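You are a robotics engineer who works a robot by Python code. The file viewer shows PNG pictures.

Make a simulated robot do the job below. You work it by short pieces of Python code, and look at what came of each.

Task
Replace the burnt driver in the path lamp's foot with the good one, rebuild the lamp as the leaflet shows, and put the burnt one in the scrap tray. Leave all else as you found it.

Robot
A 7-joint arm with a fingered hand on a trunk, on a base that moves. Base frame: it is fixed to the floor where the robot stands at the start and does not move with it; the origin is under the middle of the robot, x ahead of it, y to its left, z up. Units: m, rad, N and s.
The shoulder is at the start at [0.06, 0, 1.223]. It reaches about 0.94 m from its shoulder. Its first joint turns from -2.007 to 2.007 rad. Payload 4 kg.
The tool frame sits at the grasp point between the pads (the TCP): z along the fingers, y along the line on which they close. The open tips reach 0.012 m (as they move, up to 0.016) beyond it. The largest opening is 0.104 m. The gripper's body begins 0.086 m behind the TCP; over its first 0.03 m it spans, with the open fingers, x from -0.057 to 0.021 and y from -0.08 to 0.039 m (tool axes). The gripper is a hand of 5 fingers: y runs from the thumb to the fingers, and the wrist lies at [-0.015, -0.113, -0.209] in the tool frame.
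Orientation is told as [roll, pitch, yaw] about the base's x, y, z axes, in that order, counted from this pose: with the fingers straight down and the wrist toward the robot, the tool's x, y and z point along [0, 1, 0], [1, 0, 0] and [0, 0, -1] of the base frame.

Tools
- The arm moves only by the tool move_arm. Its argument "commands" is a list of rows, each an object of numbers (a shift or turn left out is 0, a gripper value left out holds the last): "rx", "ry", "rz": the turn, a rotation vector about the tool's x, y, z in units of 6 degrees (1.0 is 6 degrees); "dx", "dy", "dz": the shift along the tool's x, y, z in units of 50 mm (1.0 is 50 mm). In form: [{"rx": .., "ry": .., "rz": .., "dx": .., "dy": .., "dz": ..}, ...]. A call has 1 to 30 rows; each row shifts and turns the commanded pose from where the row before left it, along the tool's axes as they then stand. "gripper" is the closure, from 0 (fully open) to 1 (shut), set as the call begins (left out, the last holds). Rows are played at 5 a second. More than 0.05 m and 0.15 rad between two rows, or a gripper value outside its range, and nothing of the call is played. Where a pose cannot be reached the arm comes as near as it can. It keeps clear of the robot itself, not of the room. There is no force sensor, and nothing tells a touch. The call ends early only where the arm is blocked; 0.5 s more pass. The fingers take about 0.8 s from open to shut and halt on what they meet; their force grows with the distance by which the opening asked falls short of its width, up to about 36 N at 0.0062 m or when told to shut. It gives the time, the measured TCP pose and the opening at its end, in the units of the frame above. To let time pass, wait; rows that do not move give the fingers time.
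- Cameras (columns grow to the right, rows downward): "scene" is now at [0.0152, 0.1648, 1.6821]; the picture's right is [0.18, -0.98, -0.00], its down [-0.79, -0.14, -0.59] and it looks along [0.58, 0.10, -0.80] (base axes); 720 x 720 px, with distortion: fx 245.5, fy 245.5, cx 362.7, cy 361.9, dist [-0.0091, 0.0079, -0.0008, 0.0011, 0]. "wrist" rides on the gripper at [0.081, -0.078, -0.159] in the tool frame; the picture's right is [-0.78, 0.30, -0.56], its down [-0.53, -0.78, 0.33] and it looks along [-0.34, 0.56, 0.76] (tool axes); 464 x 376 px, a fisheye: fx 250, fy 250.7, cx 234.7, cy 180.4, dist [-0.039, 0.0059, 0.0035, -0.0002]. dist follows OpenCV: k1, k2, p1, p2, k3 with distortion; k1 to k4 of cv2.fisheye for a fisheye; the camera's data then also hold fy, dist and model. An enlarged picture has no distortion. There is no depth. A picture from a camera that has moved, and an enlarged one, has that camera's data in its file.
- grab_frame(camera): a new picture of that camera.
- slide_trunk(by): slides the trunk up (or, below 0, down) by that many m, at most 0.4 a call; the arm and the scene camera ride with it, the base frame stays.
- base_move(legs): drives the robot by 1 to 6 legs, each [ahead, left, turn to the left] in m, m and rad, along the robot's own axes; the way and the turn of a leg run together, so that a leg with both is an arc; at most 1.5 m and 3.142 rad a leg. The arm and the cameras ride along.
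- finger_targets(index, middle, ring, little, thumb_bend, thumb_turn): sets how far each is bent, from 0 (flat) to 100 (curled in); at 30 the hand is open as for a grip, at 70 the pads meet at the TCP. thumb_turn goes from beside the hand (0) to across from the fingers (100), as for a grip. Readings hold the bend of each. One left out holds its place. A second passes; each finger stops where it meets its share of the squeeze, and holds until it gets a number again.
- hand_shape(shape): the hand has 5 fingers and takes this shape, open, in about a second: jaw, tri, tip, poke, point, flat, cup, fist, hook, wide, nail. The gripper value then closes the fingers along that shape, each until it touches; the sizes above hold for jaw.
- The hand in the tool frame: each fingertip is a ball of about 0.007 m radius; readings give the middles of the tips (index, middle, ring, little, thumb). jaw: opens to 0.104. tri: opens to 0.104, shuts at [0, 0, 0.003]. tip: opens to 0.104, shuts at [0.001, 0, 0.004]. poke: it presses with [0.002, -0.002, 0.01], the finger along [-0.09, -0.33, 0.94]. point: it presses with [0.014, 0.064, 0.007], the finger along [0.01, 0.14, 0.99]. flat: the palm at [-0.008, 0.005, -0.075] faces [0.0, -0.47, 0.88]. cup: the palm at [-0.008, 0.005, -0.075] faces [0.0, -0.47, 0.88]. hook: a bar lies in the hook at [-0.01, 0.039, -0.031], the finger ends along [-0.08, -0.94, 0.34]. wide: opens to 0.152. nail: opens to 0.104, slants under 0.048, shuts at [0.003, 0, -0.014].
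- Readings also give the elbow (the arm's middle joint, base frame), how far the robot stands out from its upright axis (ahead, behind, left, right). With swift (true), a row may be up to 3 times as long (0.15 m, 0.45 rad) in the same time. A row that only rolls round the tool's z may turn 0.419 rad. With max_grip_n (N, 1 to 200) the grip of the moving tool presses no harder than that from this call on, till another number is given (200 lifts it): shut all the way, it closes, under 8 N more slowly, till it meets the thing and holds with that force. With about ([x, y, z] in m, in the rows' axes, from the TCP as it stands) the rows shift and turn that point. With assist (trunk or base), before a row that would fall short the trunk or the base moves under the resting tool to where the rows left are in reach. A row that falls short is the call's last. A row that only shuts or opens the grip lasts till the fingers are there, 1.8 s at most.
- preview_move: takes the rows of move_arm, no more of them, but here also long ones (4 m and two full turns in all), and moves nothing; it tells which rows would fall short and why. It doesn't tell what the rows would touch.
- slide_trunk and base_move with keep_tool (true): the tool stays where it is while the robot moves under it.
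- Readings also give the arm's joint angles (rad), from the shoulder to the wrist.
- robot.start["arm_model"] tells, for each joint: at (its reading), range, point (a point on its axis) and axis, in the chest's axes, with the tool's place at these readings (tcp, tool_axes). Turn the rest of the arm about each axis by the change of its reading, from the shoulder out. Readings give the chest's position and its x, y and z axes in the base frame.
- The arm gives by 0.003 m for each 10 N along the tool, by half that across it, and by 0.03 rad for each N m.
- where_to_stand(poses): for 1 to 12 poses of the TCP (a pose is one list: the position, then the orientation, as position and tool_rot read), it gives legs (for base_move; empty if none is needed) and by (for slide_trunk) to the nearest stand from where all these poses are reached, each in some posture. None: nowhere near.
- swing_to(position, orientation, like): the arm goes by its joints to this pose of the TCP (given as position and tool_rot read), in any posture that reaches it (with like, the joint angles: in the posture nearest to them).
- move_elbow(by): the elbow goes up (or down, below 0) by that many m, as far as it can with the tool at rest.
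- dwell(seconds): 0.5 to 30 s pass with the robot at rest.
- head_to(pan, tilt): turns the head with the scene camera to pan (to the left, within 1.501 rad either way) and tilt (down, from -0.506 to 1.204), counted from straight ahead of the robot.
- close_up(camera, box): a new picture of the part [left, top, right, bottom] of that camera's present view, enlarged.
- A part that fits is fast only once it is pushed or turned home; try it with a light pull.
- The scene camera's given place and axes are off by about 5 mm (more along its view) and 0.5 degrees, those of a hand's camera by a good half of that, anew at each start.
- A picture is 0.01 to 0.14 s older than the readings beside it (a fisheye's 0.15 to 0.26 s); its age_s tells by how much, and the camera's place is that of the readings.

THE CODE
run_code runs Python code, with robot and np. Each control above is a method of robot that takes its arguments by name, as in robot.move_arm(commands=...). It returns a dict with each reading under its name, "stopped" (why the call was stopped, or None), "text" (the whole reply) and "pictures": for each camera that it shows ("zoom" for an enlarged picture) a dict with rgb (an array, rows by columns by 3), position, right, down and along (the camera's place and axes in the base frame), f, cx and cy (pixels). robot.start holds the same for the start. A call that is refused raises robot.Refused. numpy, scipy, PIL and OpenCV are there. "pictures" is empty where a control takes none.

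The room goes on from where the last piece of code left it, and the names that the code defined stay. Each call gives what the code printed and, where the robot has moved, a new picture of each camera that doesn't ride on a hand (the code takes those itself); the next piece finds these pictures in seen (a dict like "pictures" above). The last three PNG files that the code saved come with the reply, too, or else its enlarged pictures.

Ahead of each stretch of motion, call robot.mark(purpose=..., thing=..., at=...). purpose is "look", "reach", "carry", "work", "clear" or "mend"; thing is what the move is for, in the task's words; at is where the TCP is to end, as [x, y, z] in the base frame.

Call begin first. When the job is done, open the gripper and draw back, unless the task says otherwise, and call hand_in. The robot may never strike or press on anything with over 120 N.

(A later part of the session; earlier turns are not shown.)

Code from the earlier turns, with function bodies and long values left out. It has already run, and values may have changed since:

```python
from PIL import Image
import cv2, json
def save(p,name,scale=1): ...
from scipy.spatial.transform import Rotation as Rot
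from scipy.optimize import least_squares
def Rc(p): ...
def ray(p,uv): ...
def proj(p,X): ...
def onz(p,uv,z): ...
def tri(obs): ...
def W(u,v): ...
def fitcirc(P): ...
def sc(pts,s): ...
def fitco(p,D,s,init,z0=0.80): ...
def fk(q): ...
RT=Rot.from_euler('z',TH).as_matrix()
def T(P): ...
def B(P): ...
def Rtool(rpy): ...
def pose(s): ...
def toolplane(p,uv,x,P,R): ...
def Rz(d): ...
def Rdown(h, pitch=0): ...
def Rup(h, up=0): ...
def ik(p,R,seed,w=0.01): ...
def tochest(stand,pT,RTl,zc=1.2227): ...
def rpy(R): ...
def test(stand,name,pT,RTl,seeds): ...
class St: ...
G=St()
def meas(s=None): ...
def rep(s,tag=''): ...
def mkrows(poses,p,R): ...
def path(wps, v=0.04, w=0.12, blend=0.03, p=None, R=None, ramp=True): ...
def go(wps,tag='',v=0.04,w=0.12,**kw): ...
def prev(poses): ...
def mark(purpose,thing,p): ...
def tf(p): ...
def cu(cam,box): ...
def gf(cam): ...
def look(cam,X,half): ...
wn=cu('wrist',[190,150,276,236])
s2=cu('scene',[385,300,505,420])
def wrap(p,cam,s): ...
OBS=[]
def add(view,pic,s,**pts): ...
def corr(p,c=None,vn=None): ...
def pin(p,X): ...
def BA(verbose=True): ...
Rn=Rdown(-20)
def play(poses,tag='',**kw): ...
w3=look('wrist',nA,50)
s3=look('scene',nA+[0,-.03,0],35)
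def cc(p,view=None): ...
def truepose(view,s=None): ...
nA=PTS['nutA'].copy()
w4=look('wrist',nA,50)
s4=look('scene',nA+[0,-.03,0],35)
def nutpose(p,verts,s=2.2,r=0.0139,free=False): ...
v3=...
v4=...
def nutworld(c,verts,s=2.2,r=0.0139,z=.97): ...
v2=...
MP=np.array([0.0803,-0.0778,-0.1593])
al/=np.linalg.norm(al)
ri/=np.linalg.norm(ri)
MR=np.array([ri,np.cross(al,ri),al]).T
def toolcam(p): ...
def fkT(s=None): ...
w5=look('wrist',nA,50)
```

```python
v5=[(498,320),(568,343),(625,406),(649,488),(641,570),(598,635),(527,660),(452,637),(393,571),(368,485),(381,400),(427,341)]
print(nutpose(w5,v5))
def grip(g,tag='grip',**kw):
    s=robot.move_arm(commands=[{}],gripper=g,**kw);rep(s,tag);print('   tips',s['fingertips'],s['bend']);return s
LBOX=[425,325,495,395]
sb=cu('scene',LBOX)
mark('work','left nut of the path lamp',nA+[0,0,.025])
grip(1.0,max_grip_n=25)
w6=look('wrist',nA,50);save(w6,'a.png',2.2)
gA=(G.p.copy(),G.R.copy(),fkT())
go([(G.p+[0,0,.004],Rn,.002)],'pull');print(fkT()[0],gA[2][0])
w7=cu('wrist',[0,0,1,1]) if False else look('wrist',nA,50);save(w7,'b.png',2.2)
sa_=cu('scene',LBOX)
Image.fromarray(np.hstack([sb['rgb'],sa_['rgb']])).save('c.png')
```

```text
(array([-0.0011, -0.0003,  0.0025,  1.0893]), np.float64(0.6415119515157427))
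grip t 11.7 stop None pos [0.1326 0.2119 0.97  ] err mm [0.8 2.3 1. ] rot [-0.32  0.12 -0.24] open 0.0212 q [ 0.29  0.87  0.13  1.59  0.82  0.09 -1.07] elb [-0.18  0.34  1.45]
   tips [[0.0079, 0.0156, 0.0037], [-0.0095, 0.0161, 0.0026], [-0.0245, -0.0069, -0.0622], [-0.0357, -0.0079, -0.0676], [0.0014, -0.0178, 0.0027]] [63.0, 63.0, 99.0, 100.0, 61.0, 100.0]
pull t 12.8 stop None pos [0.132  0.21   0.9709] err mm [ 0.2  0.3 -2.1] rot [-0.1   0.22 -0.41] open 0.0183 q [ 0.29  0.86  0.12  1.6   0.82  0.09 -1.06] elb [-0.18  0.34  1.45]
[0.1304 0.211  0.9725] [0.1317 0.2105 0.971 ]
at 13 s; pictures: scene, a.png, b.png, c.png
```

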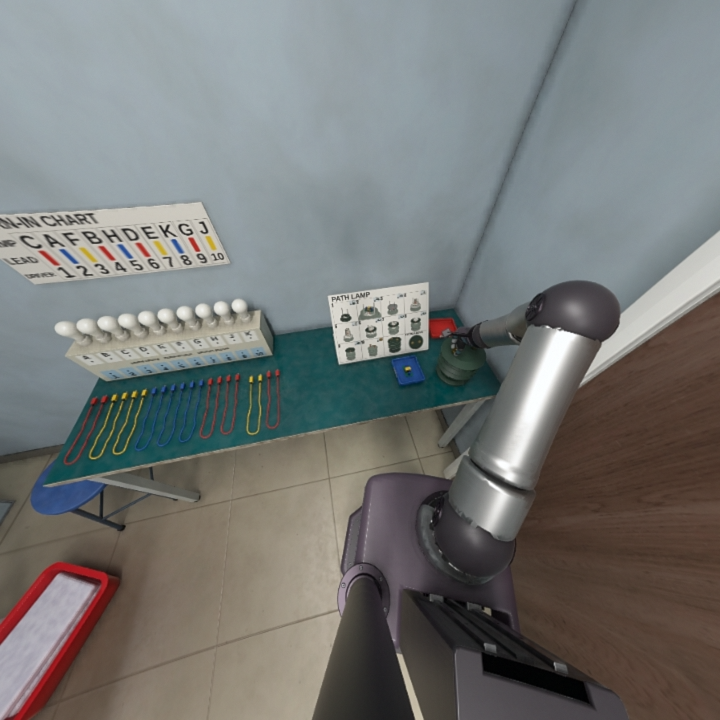

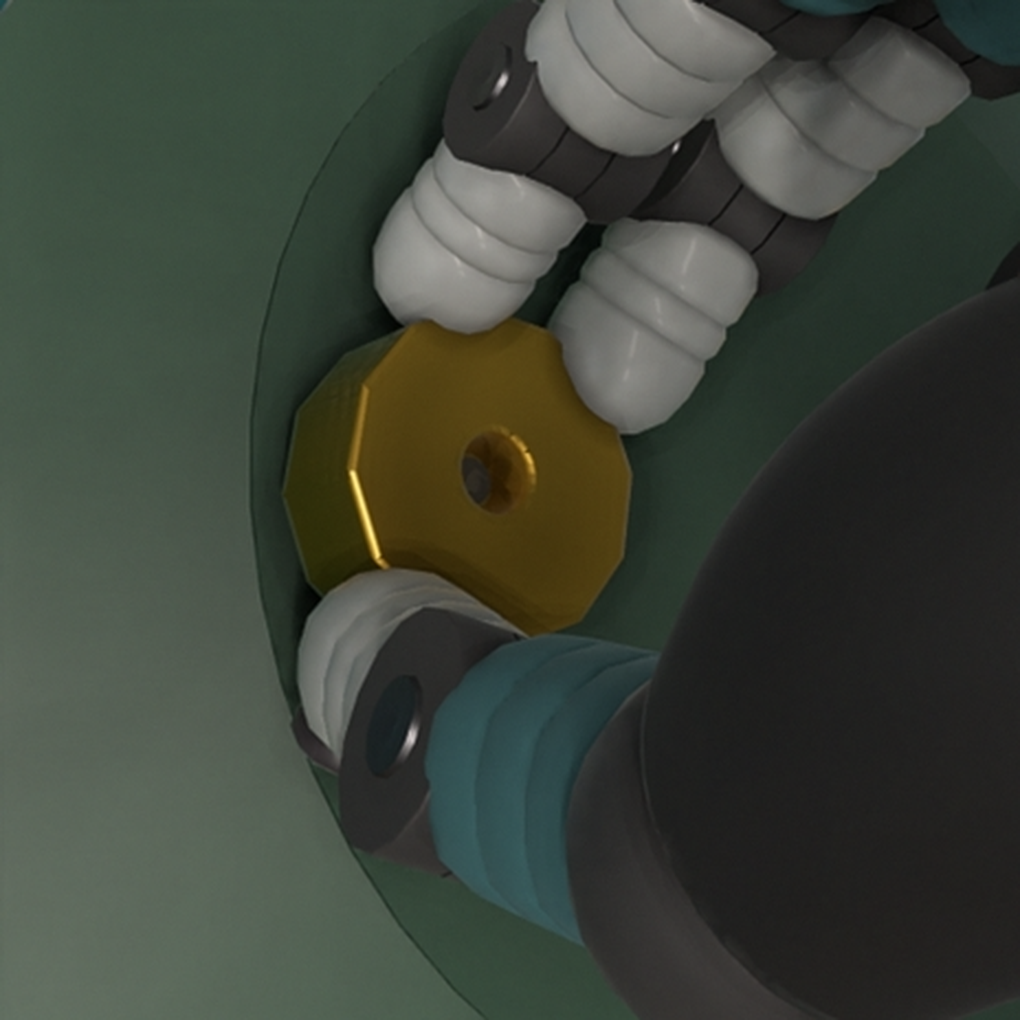

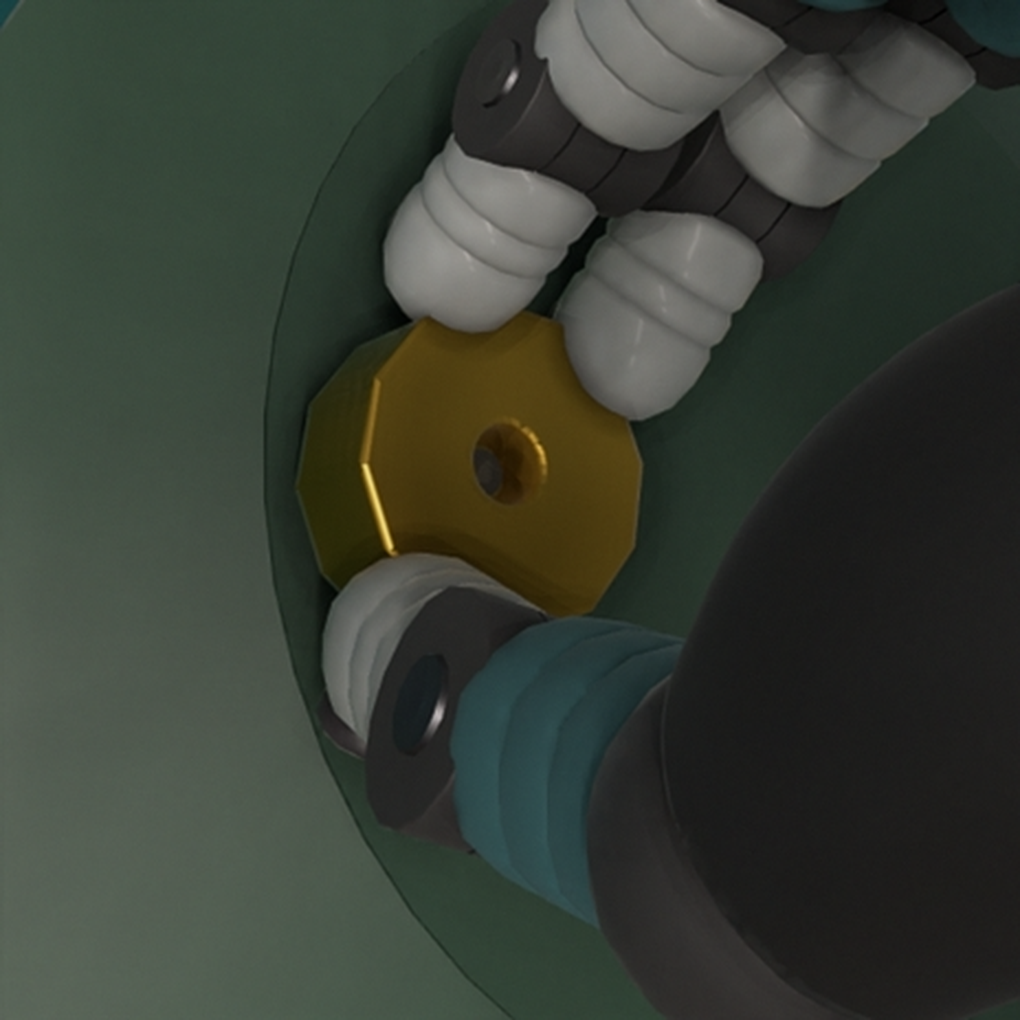

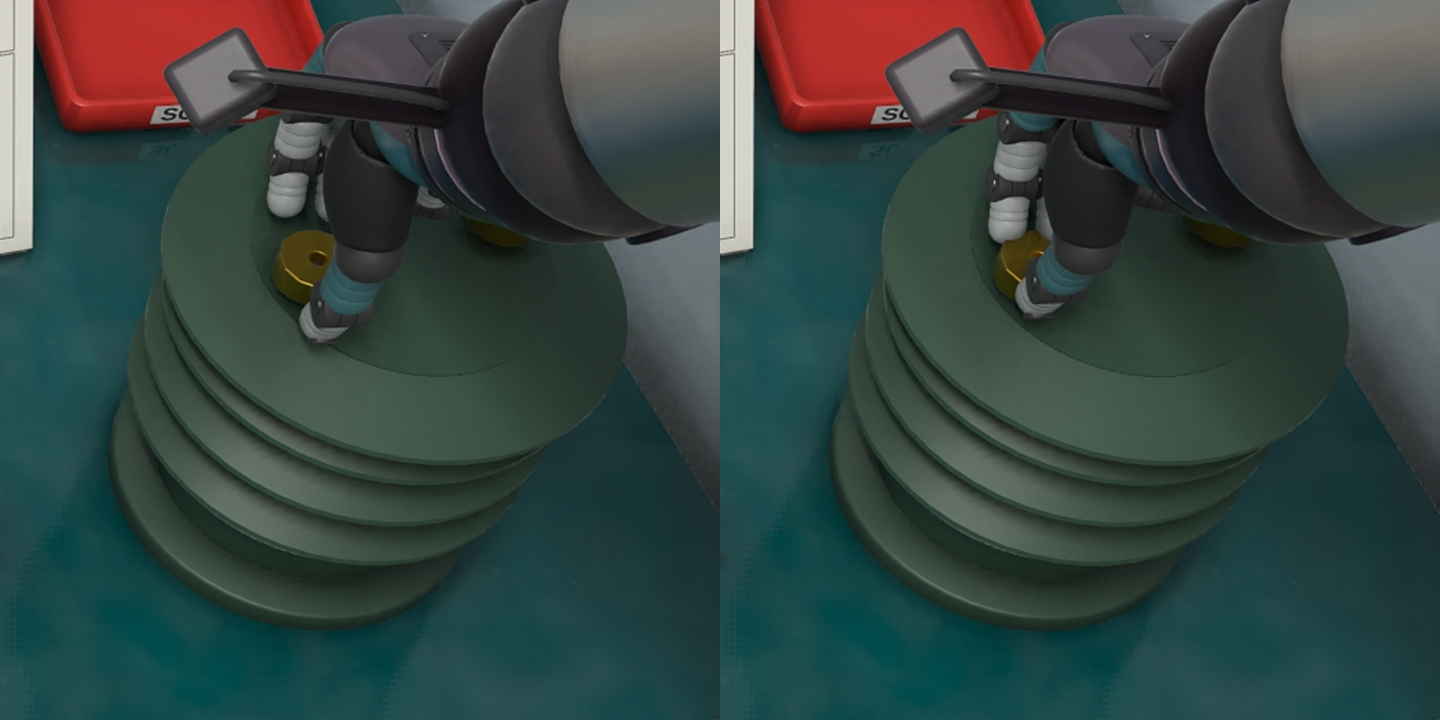

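```python
WB=[190,178,290,278]
mark('work','left nut of the path lamp',nA)
go([(gA[0]+[0,0,0],Rn,.004)],'ease',gripper=0.68)
go([(gA[0]+G.R@[-.001,0,.0025],Rn,.003)],'deeper');print(fkT()[0])
w8=cu('wrist',WB)
grip(1.0,max_grip_n=25);print(fkT()[0])
w9=cu('wrist',WB)
save(w8,'a.png',2.2);save(w9,'b.png',2.2)
```

```text
ease t 13.7 stop None pos [0.1317 0.2094 0.9681] err mm [-0.1 -0.2 -0.9] rot [-0.27  0.1  -0.29] open 0.0344 q [ 0.3   0.87  0.14  1.6   0.82  0.08 -1.07] elb [-0.18  0.34  1.45]
deeper t 14.4 stop None pos [0.1308 0.2108 0.9673] err mm [-0.7  2.1  0.8] rot [-0.27  0.1  -0.29] open 0.0352 q [ 0.3   0.87  0.14  1.6   0.82  0.07 -1.08] elb [-0.18  0.34  1.45]
[0.1308 0.2108 0.9676]
grip t 16.1 stop None pos [0.1314 0.2109 0.9662] err mm [-0.   2.1 -0.3] rot [-0.16  0.06 -0.29] open 0.0192 q [ 0.31  0.87  0.14  1.59  0.81  0.07 -1.08] elb [-0.18  0.34  1.45]
   tips [[0.0088, 0.0159, 0.004], [-0.0085, 0.0173, 0.0039], [-0.0248, -0.0073, -0.0619], [-0.0361, -0.0072, -0.0689], [0.0014, -0.0184, 0.0024]] [63.0, 62.0, 100.0, 100.0, 61.0, 100.0]
[0.1313 0.2102 0.9678]
at 16 s; pictures: scene, a.png, b.png
```

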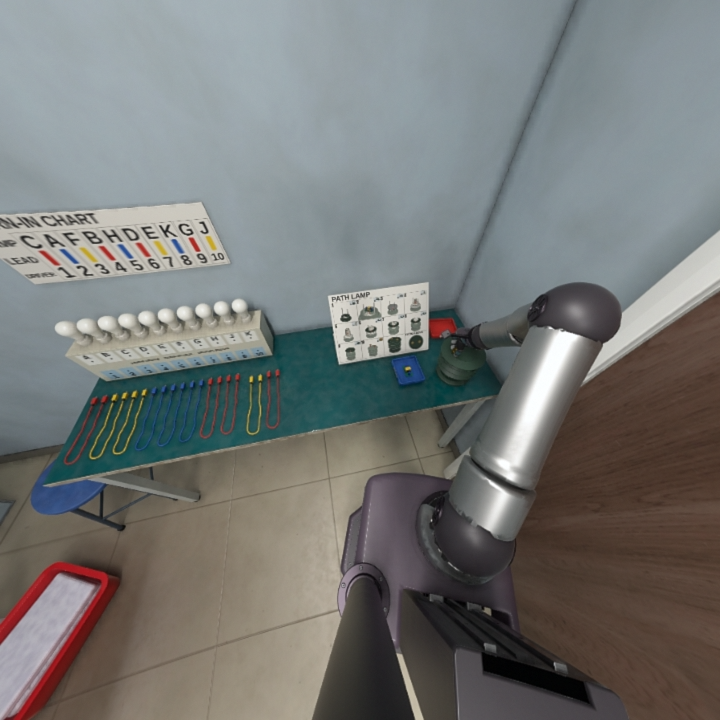

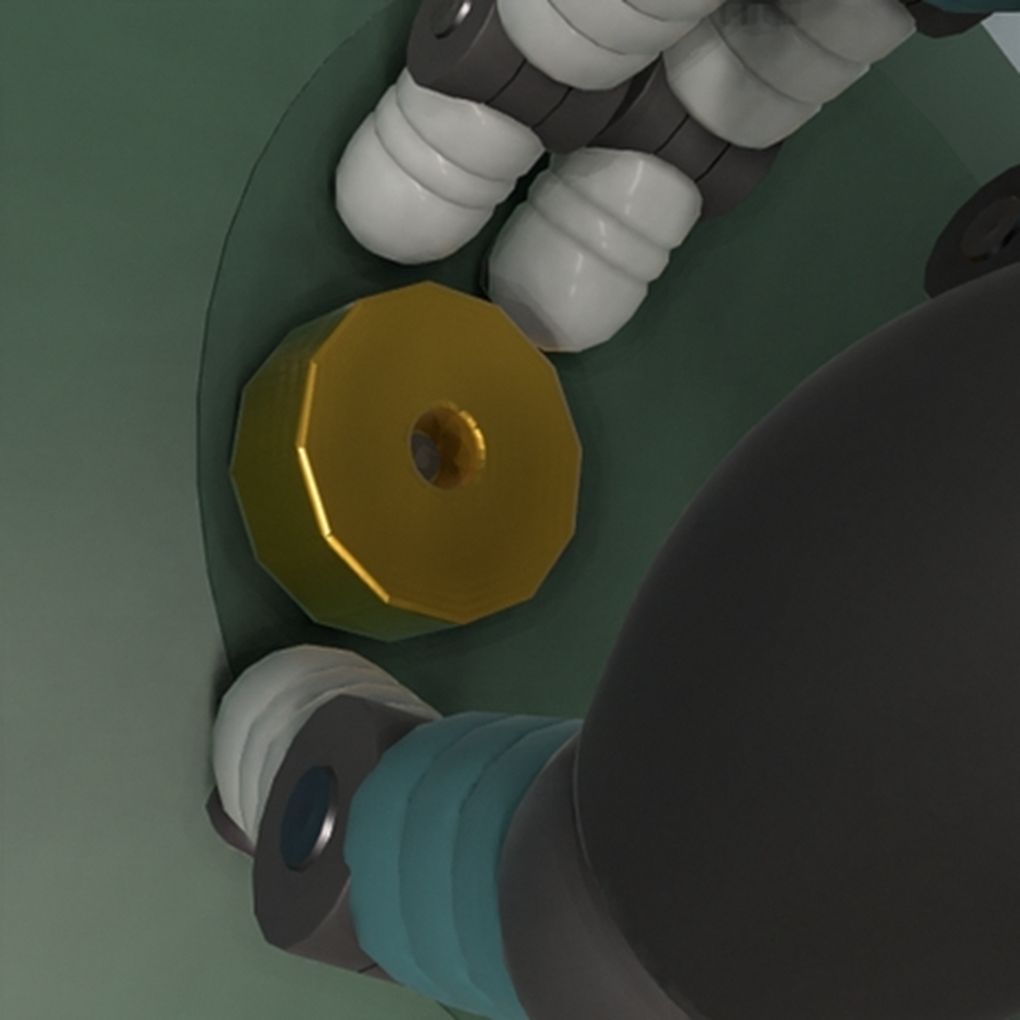

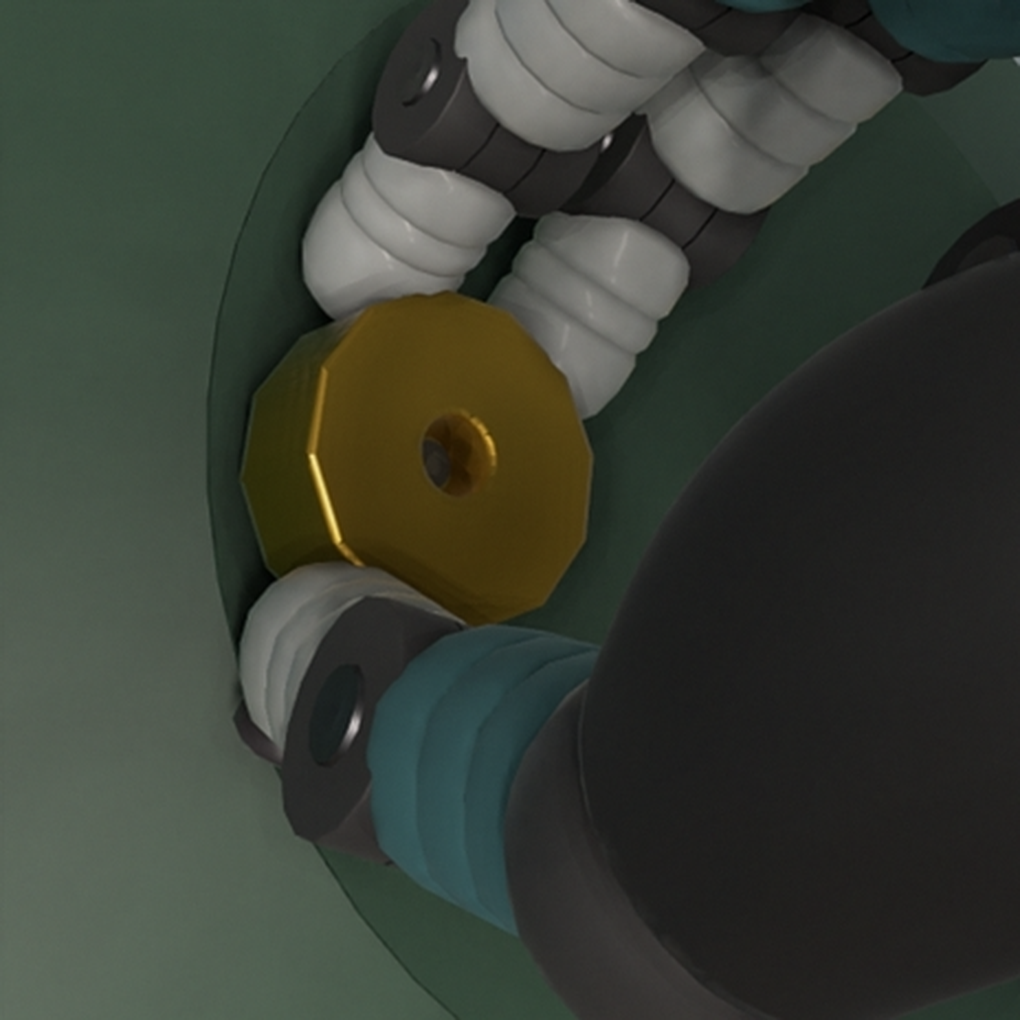

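```python
v9=[(442,291),(510,315),(569,379),(594,461),(586,541),(543,607),(337,543),(311,455),(325,369),(370,310)]
x9=nutpose(w9,v9);print(x9);nt=x9[0][:3]
def turn(deg,c_tool,dz=0,step=6):
    c=G.p+G.R@c_tool;n=max(int(np.ceil(abs(deg)/step)),1)+1;w=np.ones(n);w[0]=w[-1]=.5;f=np.cumsum(w)/w.sum();out=[]
    for a in f:
        R=Rz(deg*a)@G.R;out.append((c-R@c_tool+[0,0,dz*a],R))
    return out
gA=(G.p.copy(),G.R.copy(),fkT())
play(turn(35,nt,0.0005),'turn');print(fkT()[0])
w10=cu('wrist',WB);save(w10,'a.png',2.2);sa_=cu('scene',LBOX)
Image.fromarray(np.hstack([sb['rgb'],sa_['rgb']])).save('c.png')
```

```text
(array([-0.0018,  0.0008, -0.0017,  1.089 ]), np.float64(0.614486648896137))
turn t 18.0 stop None pos [0.1304 0.2105 0.967 ] err mm [ 0.   2.2 -0. ] rot [-0.21  0.12 -0.34] open 0.0183 q [ 0.52  0.98  0.33  1.41  0.59  0.49 -1.51] elb [-0.21  0.28  1.42]
[0.1289 0.2097 0.9678]
at 18 s; pictures: scene, a.png, c.png
```

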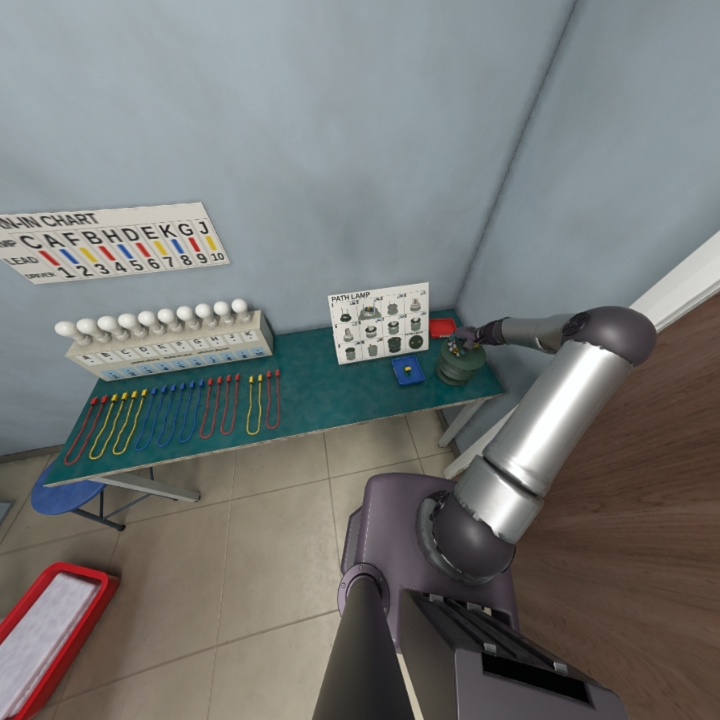

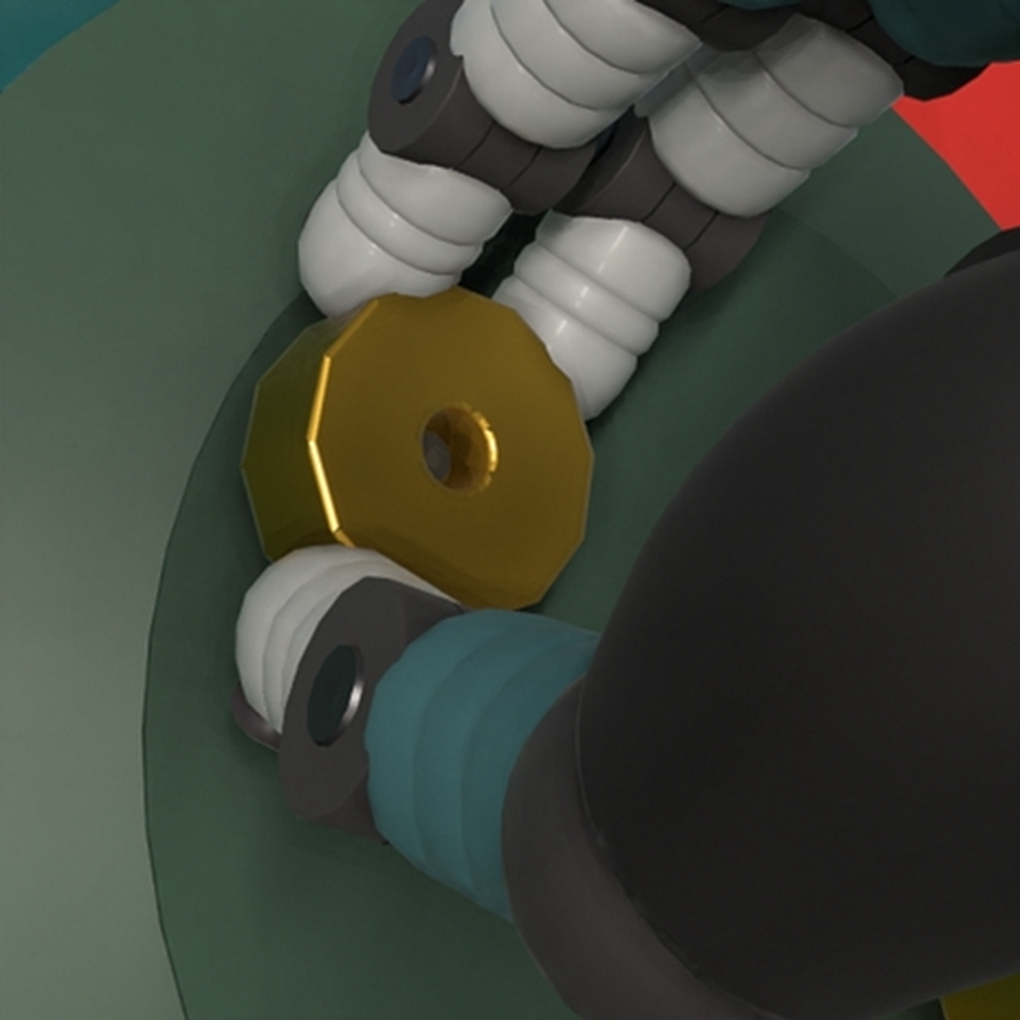

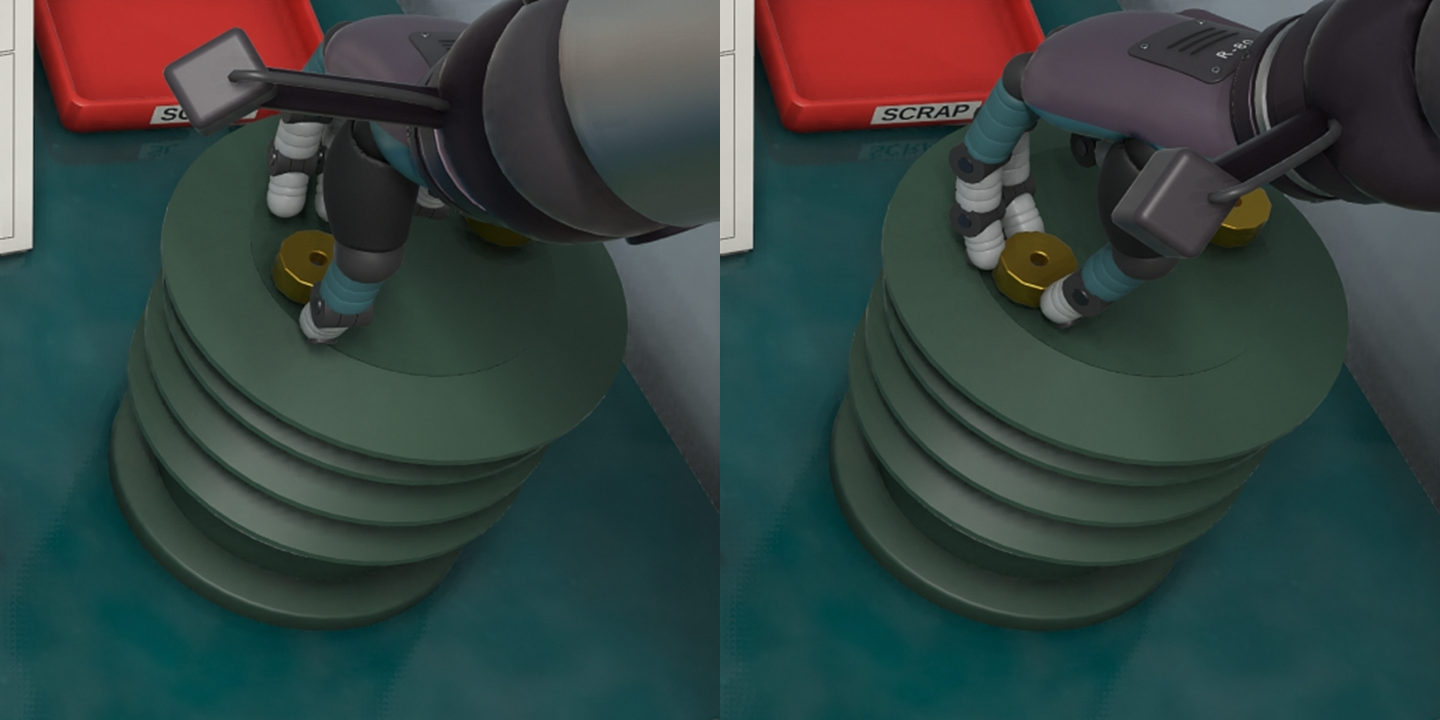

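```python
v10=[(457,286),(523,316),(577,384),(595,466),(580,545),(335,529),(311,439),(328,357),(376,299)]
x10=nutpose(w10,v10);print(x10,np.degrees(x10[0][3]-x9[0][3]))
print(Rot.from_matrix(fkT()[1]@gA[2][1].T).as_rotvec(degrees=True),G.s['fingertips'])
a=cu('wrist',[222,207,246,239] if False else [220,208,250,238]);save(a,'a.png',2)
Image.fromarray(np.hstack([cv2.resize(w[ 'rgb'][120:300,100:280],None,fx=4,fy=4,interpolation=cv2.INTER_CUBIC) for w in (w9,w10)])).save('b.png')
```

```text
(array([-0.0059,  0.0104,  0.0099,  1.3509]), np.float64(10.415483851336852)) 15.008199502406345
[ 0.1011  0.3206 34.9446] [[0.01, 0.0152, 0.0041], [-0.0085, 0.0173, 0.0039], [-0.0256, -0.0051, -0.066], [-0.037, -0.0064, -0.0708], [0.0009, -0.0164, 0.0025]]
at 18 s; pictures: a.png, b.png
```

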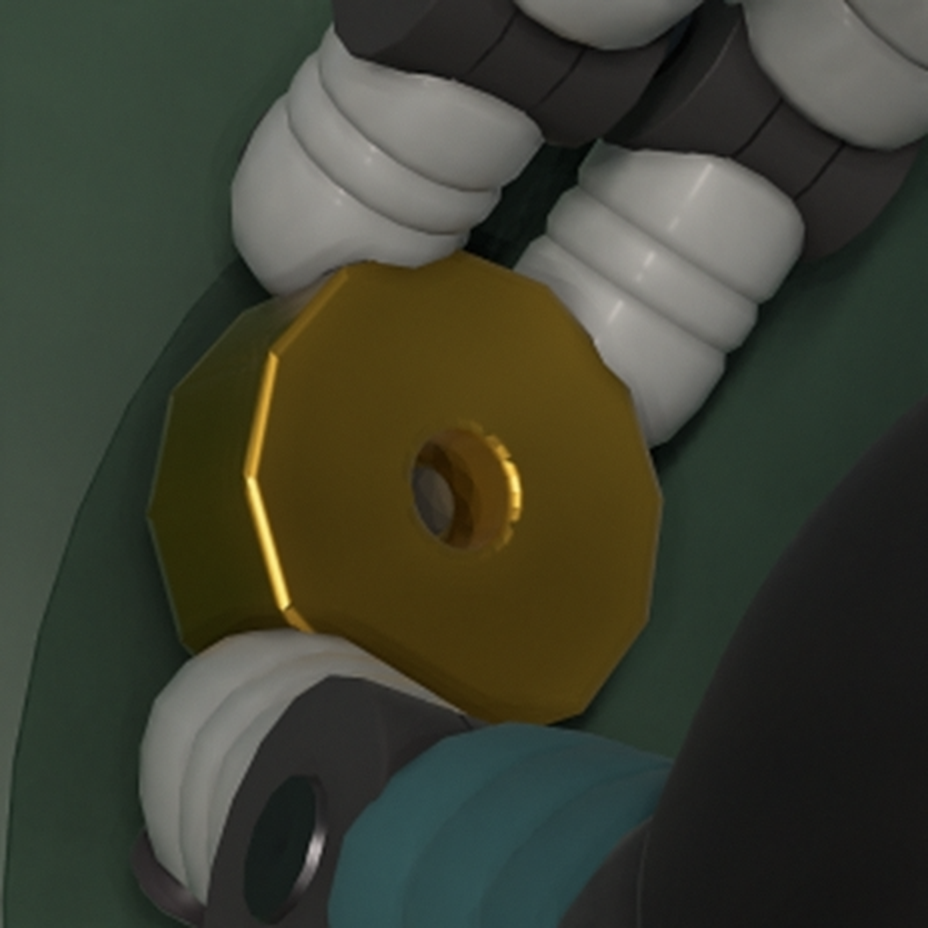

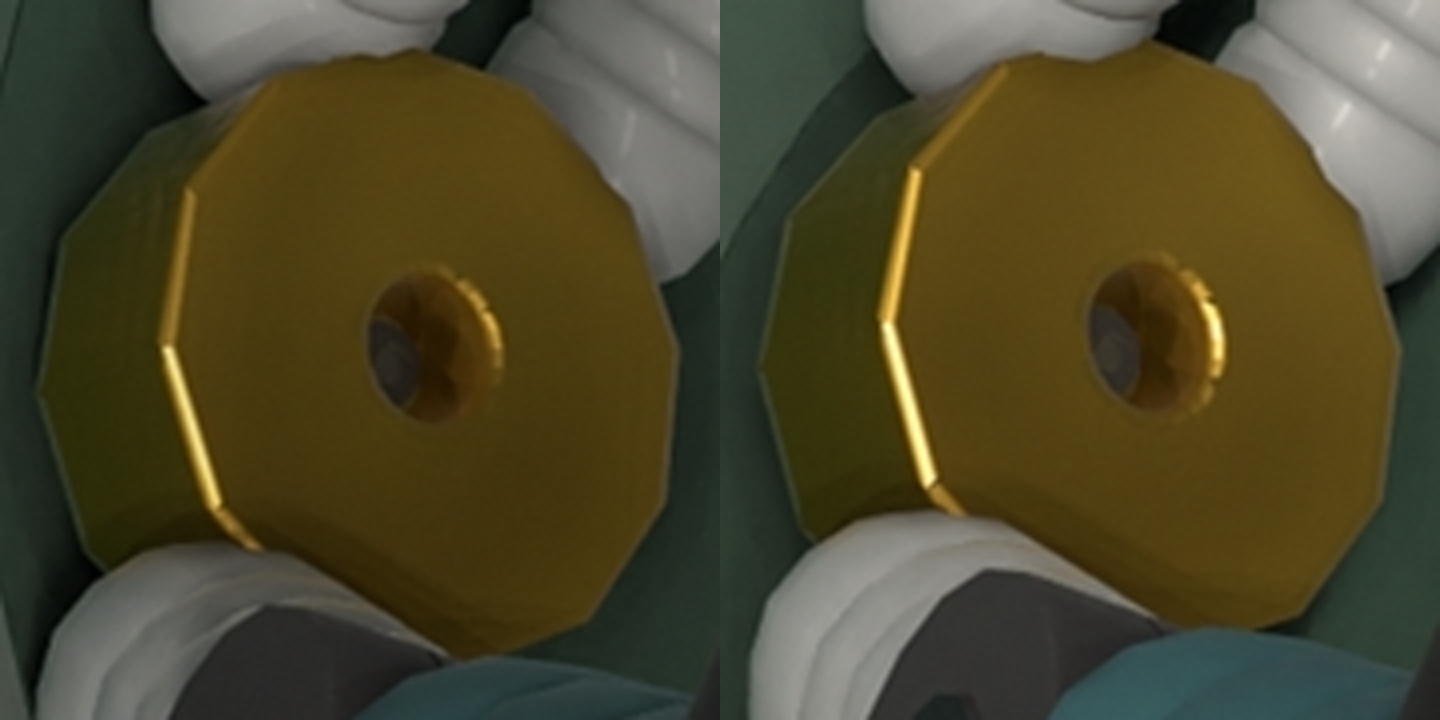

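```python
from scipy.ndimage import map_coordinates,gaussian_filter
def nutpose(p,verts,ctr,s=2.2,r=0.0139,free=False,t=None,z=0.0):
    t=t or toolcam(p);uv=sc(verts,s);X0=onz(t,uv,z);c0=onz(t,sc(ctr,s),z)
    a=np.arctan2(X0[:,1]-c0[1],X0[:,0]-c0[0]);k=np.round((a-a[0])/(np.pi/6))
    def res(x):
        A=x[3]+k*np.pi/6;L=np.c_[r*np.cos(A),r*np.sin(A),0*A]
        if free:L=Rot.from_rotvec([x[4],x[5],0]).apply(L)
        return (proj(t,L+x[:3])-uv).ravel()
    o=least_squares(res,np.r_[c0,a[0],[0,0] if free else []],x_scale=.01);return o.x,np.std(o.fun)
x10=nutpose(w10,v10,(458,448));print(x9,x10,np.degrees(x10[0][3]-x9[0][3]))
def edgepts(img,uv,nrm,rng=3,feat=None,sign=0):
    f=img.astype(float);ts=np.arange(-rng,rng+.01,.25);out=[];stv=[]
    P=uv[:,None,:]+ts[None,:,None]*nrm[:,None,:]
    if feat is None:
        V=np.stack([map_coordinates(gaussian_filter(f[...,c],.7),[P[...,1],P[...,0]],order=1,mode='nearest') for c in range(3)],-1);g=np.linalg.norm(np.gradient(V,axis=1),axis=-1)*4
    else:
        V=map_coordinates(gaussian_filter(f@np.array(feat,float),.7),[P[...,1],P[...,0]],order=1,mode='nearest');g=np.gradient(V,axis=1)*4;g=np.abs(g) if sign==0 else sign*g
    for i in range(len(uv)):
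        j=np.argmax(g[i]);lo,hi=max(j-5,0),min(j+6,len(ts));w=np.clip(g[i,lo:hi]-.6*g[i,j],0,None)
        tt=(w@ts[lo:hi])/max(w.sum(),1e-9);out.append(uv[i]+tt*nrm[i]);stv.append(g[i,j] if 0<j<len(ts)-1 else 0)
    return np.array(out),np.array(stv)
def sideang(p,x):
    t=toolcam(p);o=[]
    for k in range(12):
        for dz in (0,.011):
            A=x[3]+np.array([k,k+1])*np.pi/6;E=np.c_[.0139*np.cos(A),.0139*np.sin(A),[dz,dz]]+x[:3]
            u=proj(t,E);f=np.linspace(.15,.85,15)[:,None];uv=u[0]+(u[1]-u[0])*f;d=(u[1]-u[0])/np.linalg.norm(u[1]-u[0]);n=np.array([d[1],-d[0]])
            if n@(uv.mean(0)-proj(t,x[:3]))<0:n=-n
            e,g=edgepts(p['rgb'],uv,np.tile(n,(15,1)),3,feat=[1,0,-1],sign=-1)
            if g.min()>8:
                X=onz(t,e,x[2]+dz)[:,:2];dd=np.linalg.svd(X-X.mean(0))[2][0];o.append((k,dz,round(float(np.degrees(np.arctan2(dd[1],dd[0]))%30),1)))
    return o
print(sideang(w9,x9[0]));print(sideang(w10,x10[0]))
```

```text
(array([-0.0018,  0.0008, -0.0017,  1.089 ]), np.float64(0.614486648896137)) (array([-0.0016,  0.001 , -0.0021,  1.1534]), np.float64(1.167684478308146)) 3.6919822982223938
[(0, 0, 16.8), (1, 0, 19.7), (2, 0, 15.8), (3, 0, 17.1), (4, 0, 16.8), (5, 0, 18.8), (8, 0, 17.2), (8, 0.011, 16.3), (9, 0, 17.6), (9, 0.011, 17.6), (11, 0, 21.4)]
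[(0, 0, 20.3), (1, 0, 25.4), (2, 0, 18.3), (3, 0, 19.0), (4, 0, 19.0), (8, 0.011, 19.3), (9, 0, 20.3), (9, 0.011, 18.2), (11, 0, 28.9)]
at 18 s; pictures: none, as the robot has not moved
```

```python
gA2=(G.p.copy(),G.R.copy(),fkT())
go([(G.p+[0,0,.007],None,.002)],'pull');print(fkT()[0],gA2[2][0],G.s['fingertips'])
w11=cu('wrist',WB);save(w11,'a.png',2.2);sb2=cu('scene',LBOX)
Image.fromarray(np.hstack([sa_['rgb'],sb2['rgb']])).save('c.png')
```

```text
pull t 19.2 stop None pos [0.1306 0.2112 0.9676] err mm [ 0.3  2.9 -6.4] rot [ 0.11  0.27 -0.06] open 0.0178 q [ 0.52  0.98  0.33  1.41  0.59  0.5  -1.5 ] elb [-0.21  0.28  1.42]
[0.1281 0.2114 0.9695] [0.1289 0.2097 0.9678] [[0.0078, 0.0164, 0.0044], [-0.0103, 0.0179, 0.0048], [-0.0256, -0.0051, -0.066], [-0.037, -0.0064, -0.0708], [-0.0002, -0.0164, 0.0022]]
at 19 s; pictures: scene, a.png, c.png
```

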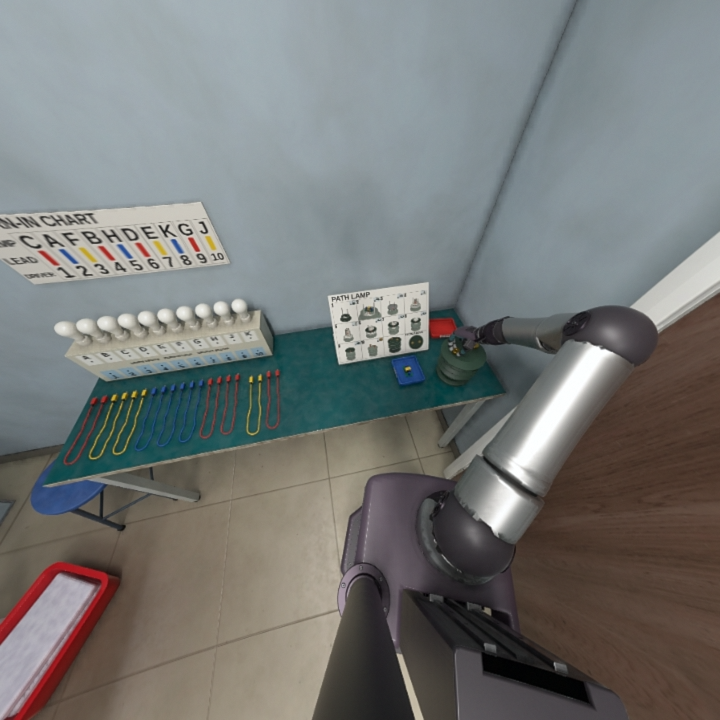

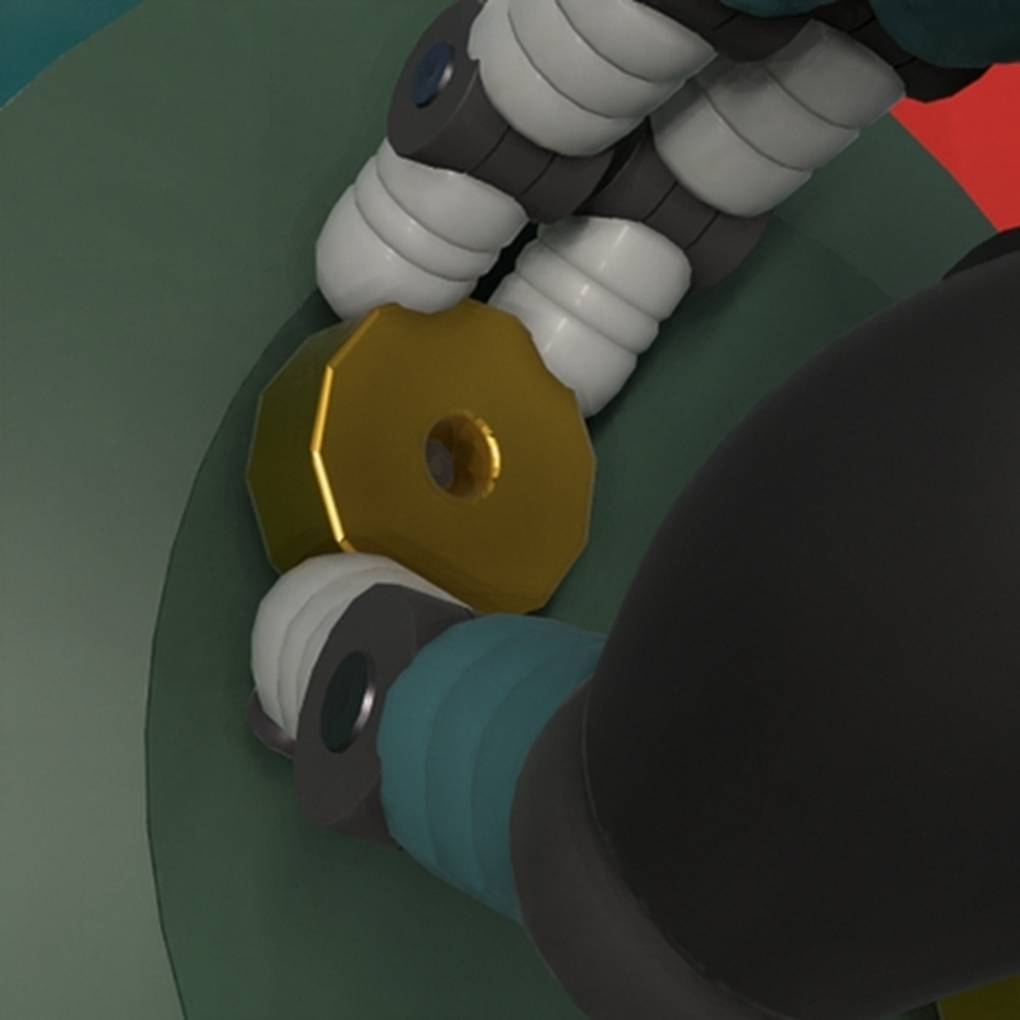

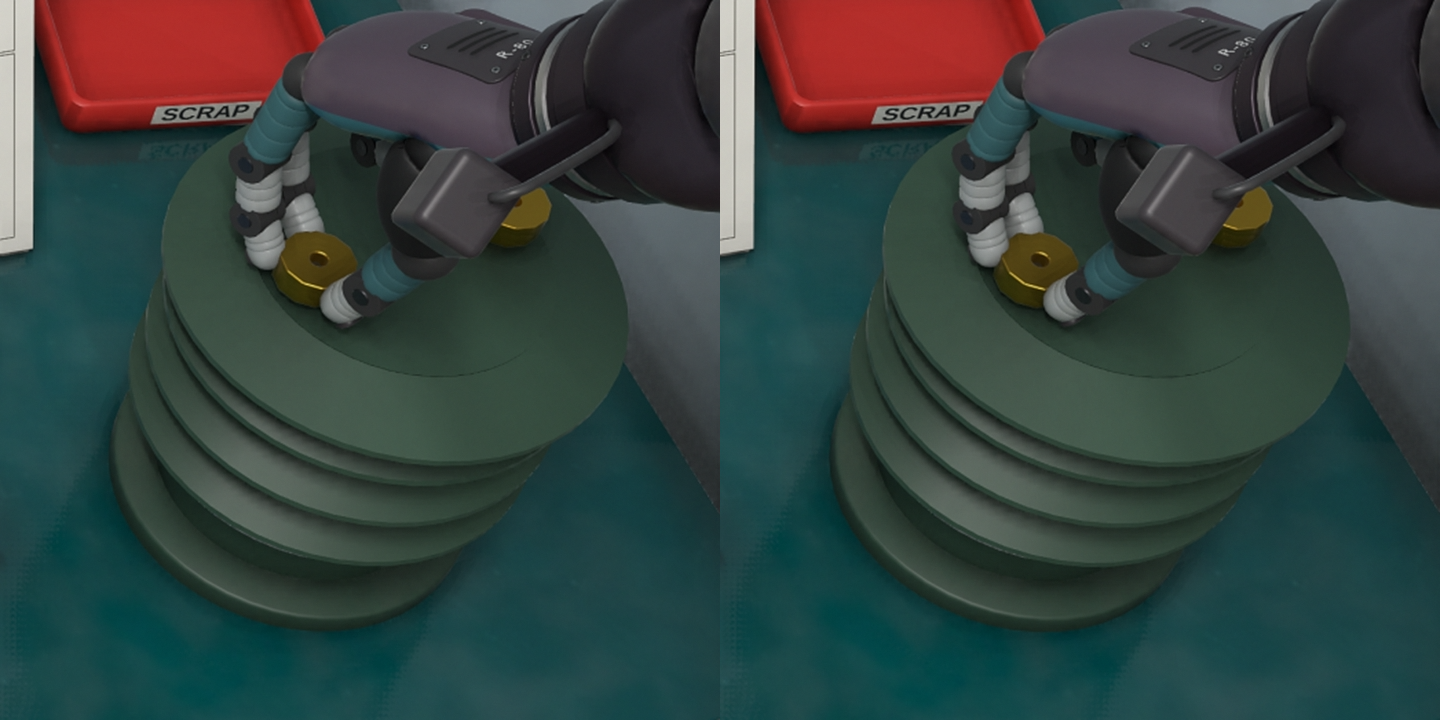

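```python
from scipy.spatial import ConvexHull
from PIL import ImageDraw
def goldedge(p,c=None):
    im=p['rgb'].astype(float);im=np.stack([gaussian_filter(im[...,k],.6) for k in range(3)],-1)
    f=(im[...,0]-im[...,2])/(im.sum(-1)+30)
    m=((f>.10)&(im[...,1]>im[...,2]*1.4)).astype(np.uint8);m=cv2.morphologyEx(m,cv2.MORPH_CLOSE,np.ones((3,3)))
    cs=[k for k in cv2.findContours(m,cv2.RETR_EXTERNAL,cv2.CHAIN_APPROX_NONE)[0] if len(k)>40]
    k=max(cs,key=cv2.contourArea) if c is None else min(cs,key=lambda k:-cv2.pointPolygonTest(k,(float(c[0]),float(c[1])),True))
    k=k[:,0,:].astype(float);tn=np.roll(k,-3,0)-np.roll(k,3,0);n=np.c_[tn[:,1],-tn[:,0]];n/=np.linalg.norm(n,axis=1)[:,None]+1e-9
    if np.mean(((k-k.mean(0))*n).sum(1))<0:n=-n
    def col(q):return np.stack([map_coordinates(im[...,j],[q[:,1],q[:,0]],order=1,mode='nearest') for j in range(3)],-1)
    o=col(k+4*n);ok=(o[:,1]>o[:,0]*1.12)&(k.min(1)>2)&(k.max(1)<im.shape[0]-3)
    e,g=edgepts(p['rgb'],k,n,2.5,feat=[1,0,-1],sign=-1)
    return e[ok&(g>1.5)]
def polyd(H,e):
    h=ConvexHull(H);return (e@h.equations[:,:2].T+h.equations[:,2]).max(1)
NH=0.011;NR=0.0139
def nutverts(x,tilt=None,h=None):
    A=x[3]+np.arange(12)*np.pi/6;L=np.c_[NR*np.cos(A),NR*np.sin(A),0*A];L=np.r_[L,L+[0,0,NH if h is None else h]]
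    if tilt is not None:L=L@tilt.T
    return L+x[:3]
def nutfit(p,x0=(0,0,0),t=None,tilt=None,show=None,fz=None):
    t=t or toolcam(p);e=goldedge(p,proj(t,x0));best=None
    for a in np.radians([0,10,20]):
        o=least_squares(lambda x:np.r_[polyd(proj(t,nutverts(x,tilt)),e),0 if fz is None else (x[2]-fz)*1e5],np.r_[x0,a],x_scale=[.001,.001,.001,.05],loss='soft_l1',f_scale=.5)
        if best is None or o.cost<best.cost:best=o
    x=best.x.copy();print('nut mm',np.round(x[:3]*1e3,2),'ang',round(np.degrees(x[3])%30,1),'n',len(e),'rms',round(float(np.median(np.abs(best.fun))),2))
    if show:
        im=Image.fromarray(p['rgb']).resize((p['rgb'].shape[1]*2,)*2,Image.LANCZOS);d=ImageDraw.Draw(im)
        for q in e*2+.5:d.point(tuple(q),fill='cyan')
        for q in proj(t,nutverts(x,tilt))*2+.5:d.ellipse([q[0]-2,q[1]-2,q[0]+2,q[1]+2],fill='red')
        im.save(show)
    return x
for w,x0 in((w3,(0,0,.034)),(w4,(0,0,0)),(w5,(0,0,0)),(w8,(0,0,0)),(w9,(0,0,0)),(w10,(0,0,0)),(w11,(0,0,0))):
    x=nutfit(w,x0,show='a.png' if w is w8 else 'b.png');print('    fk z',fkT(w['s'])[0],fkT(w['s'])[0]+fkT(w['s'])[1]@x[:3])
```

```text
nut mm [ 1.95 -0.95 34.58] ang 2.6 n 378 rms 0.22
    fk z [0.131  0.2074 1.0044] [0.1308 0.2094 0.9698]
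nut mm [-2.98  0.03  6.05] ang 2.6 n 404 rms 0.31
    fk z [0.1324 0.2119 0.9744] [0.1313 0.2091 0.9684]
nut mm [-1.31  0.02  2.97] ang 2.6 n 400 rms 0.31
    fk z [0.1314 0.2104 0.9708] [0.131  0.2092 0.9678]
nut mm [-0.91  1.39 -0.96] ang 2.0 n 387 rms 0.36
    fk z [0.1308 0.2108 0.9676] [0.1318 0.2095 0.9686]
nut mm [-1.76  0.97 -1.63] ang 2.8 n 237 rms 0.3
    fk z [0.1313 0.2102 0.9678] [0.1316 0.2083 0.9694]
nut mm [-1.41  1.51 -1.85] ang 4.8 n 239 rms 0.32
    fk z [0.1289 0.2097 0.9678] [0.1307 0.2087 0.9696]
nut mm [-2.5   1.66 -0.72] ang 3.8 n 230 rms 0.33
    fk z [0.1281 0.2114 0.9695] [0.1304 0.2094 0.9703]
at 19 s; pictures: a.png, b.png
```

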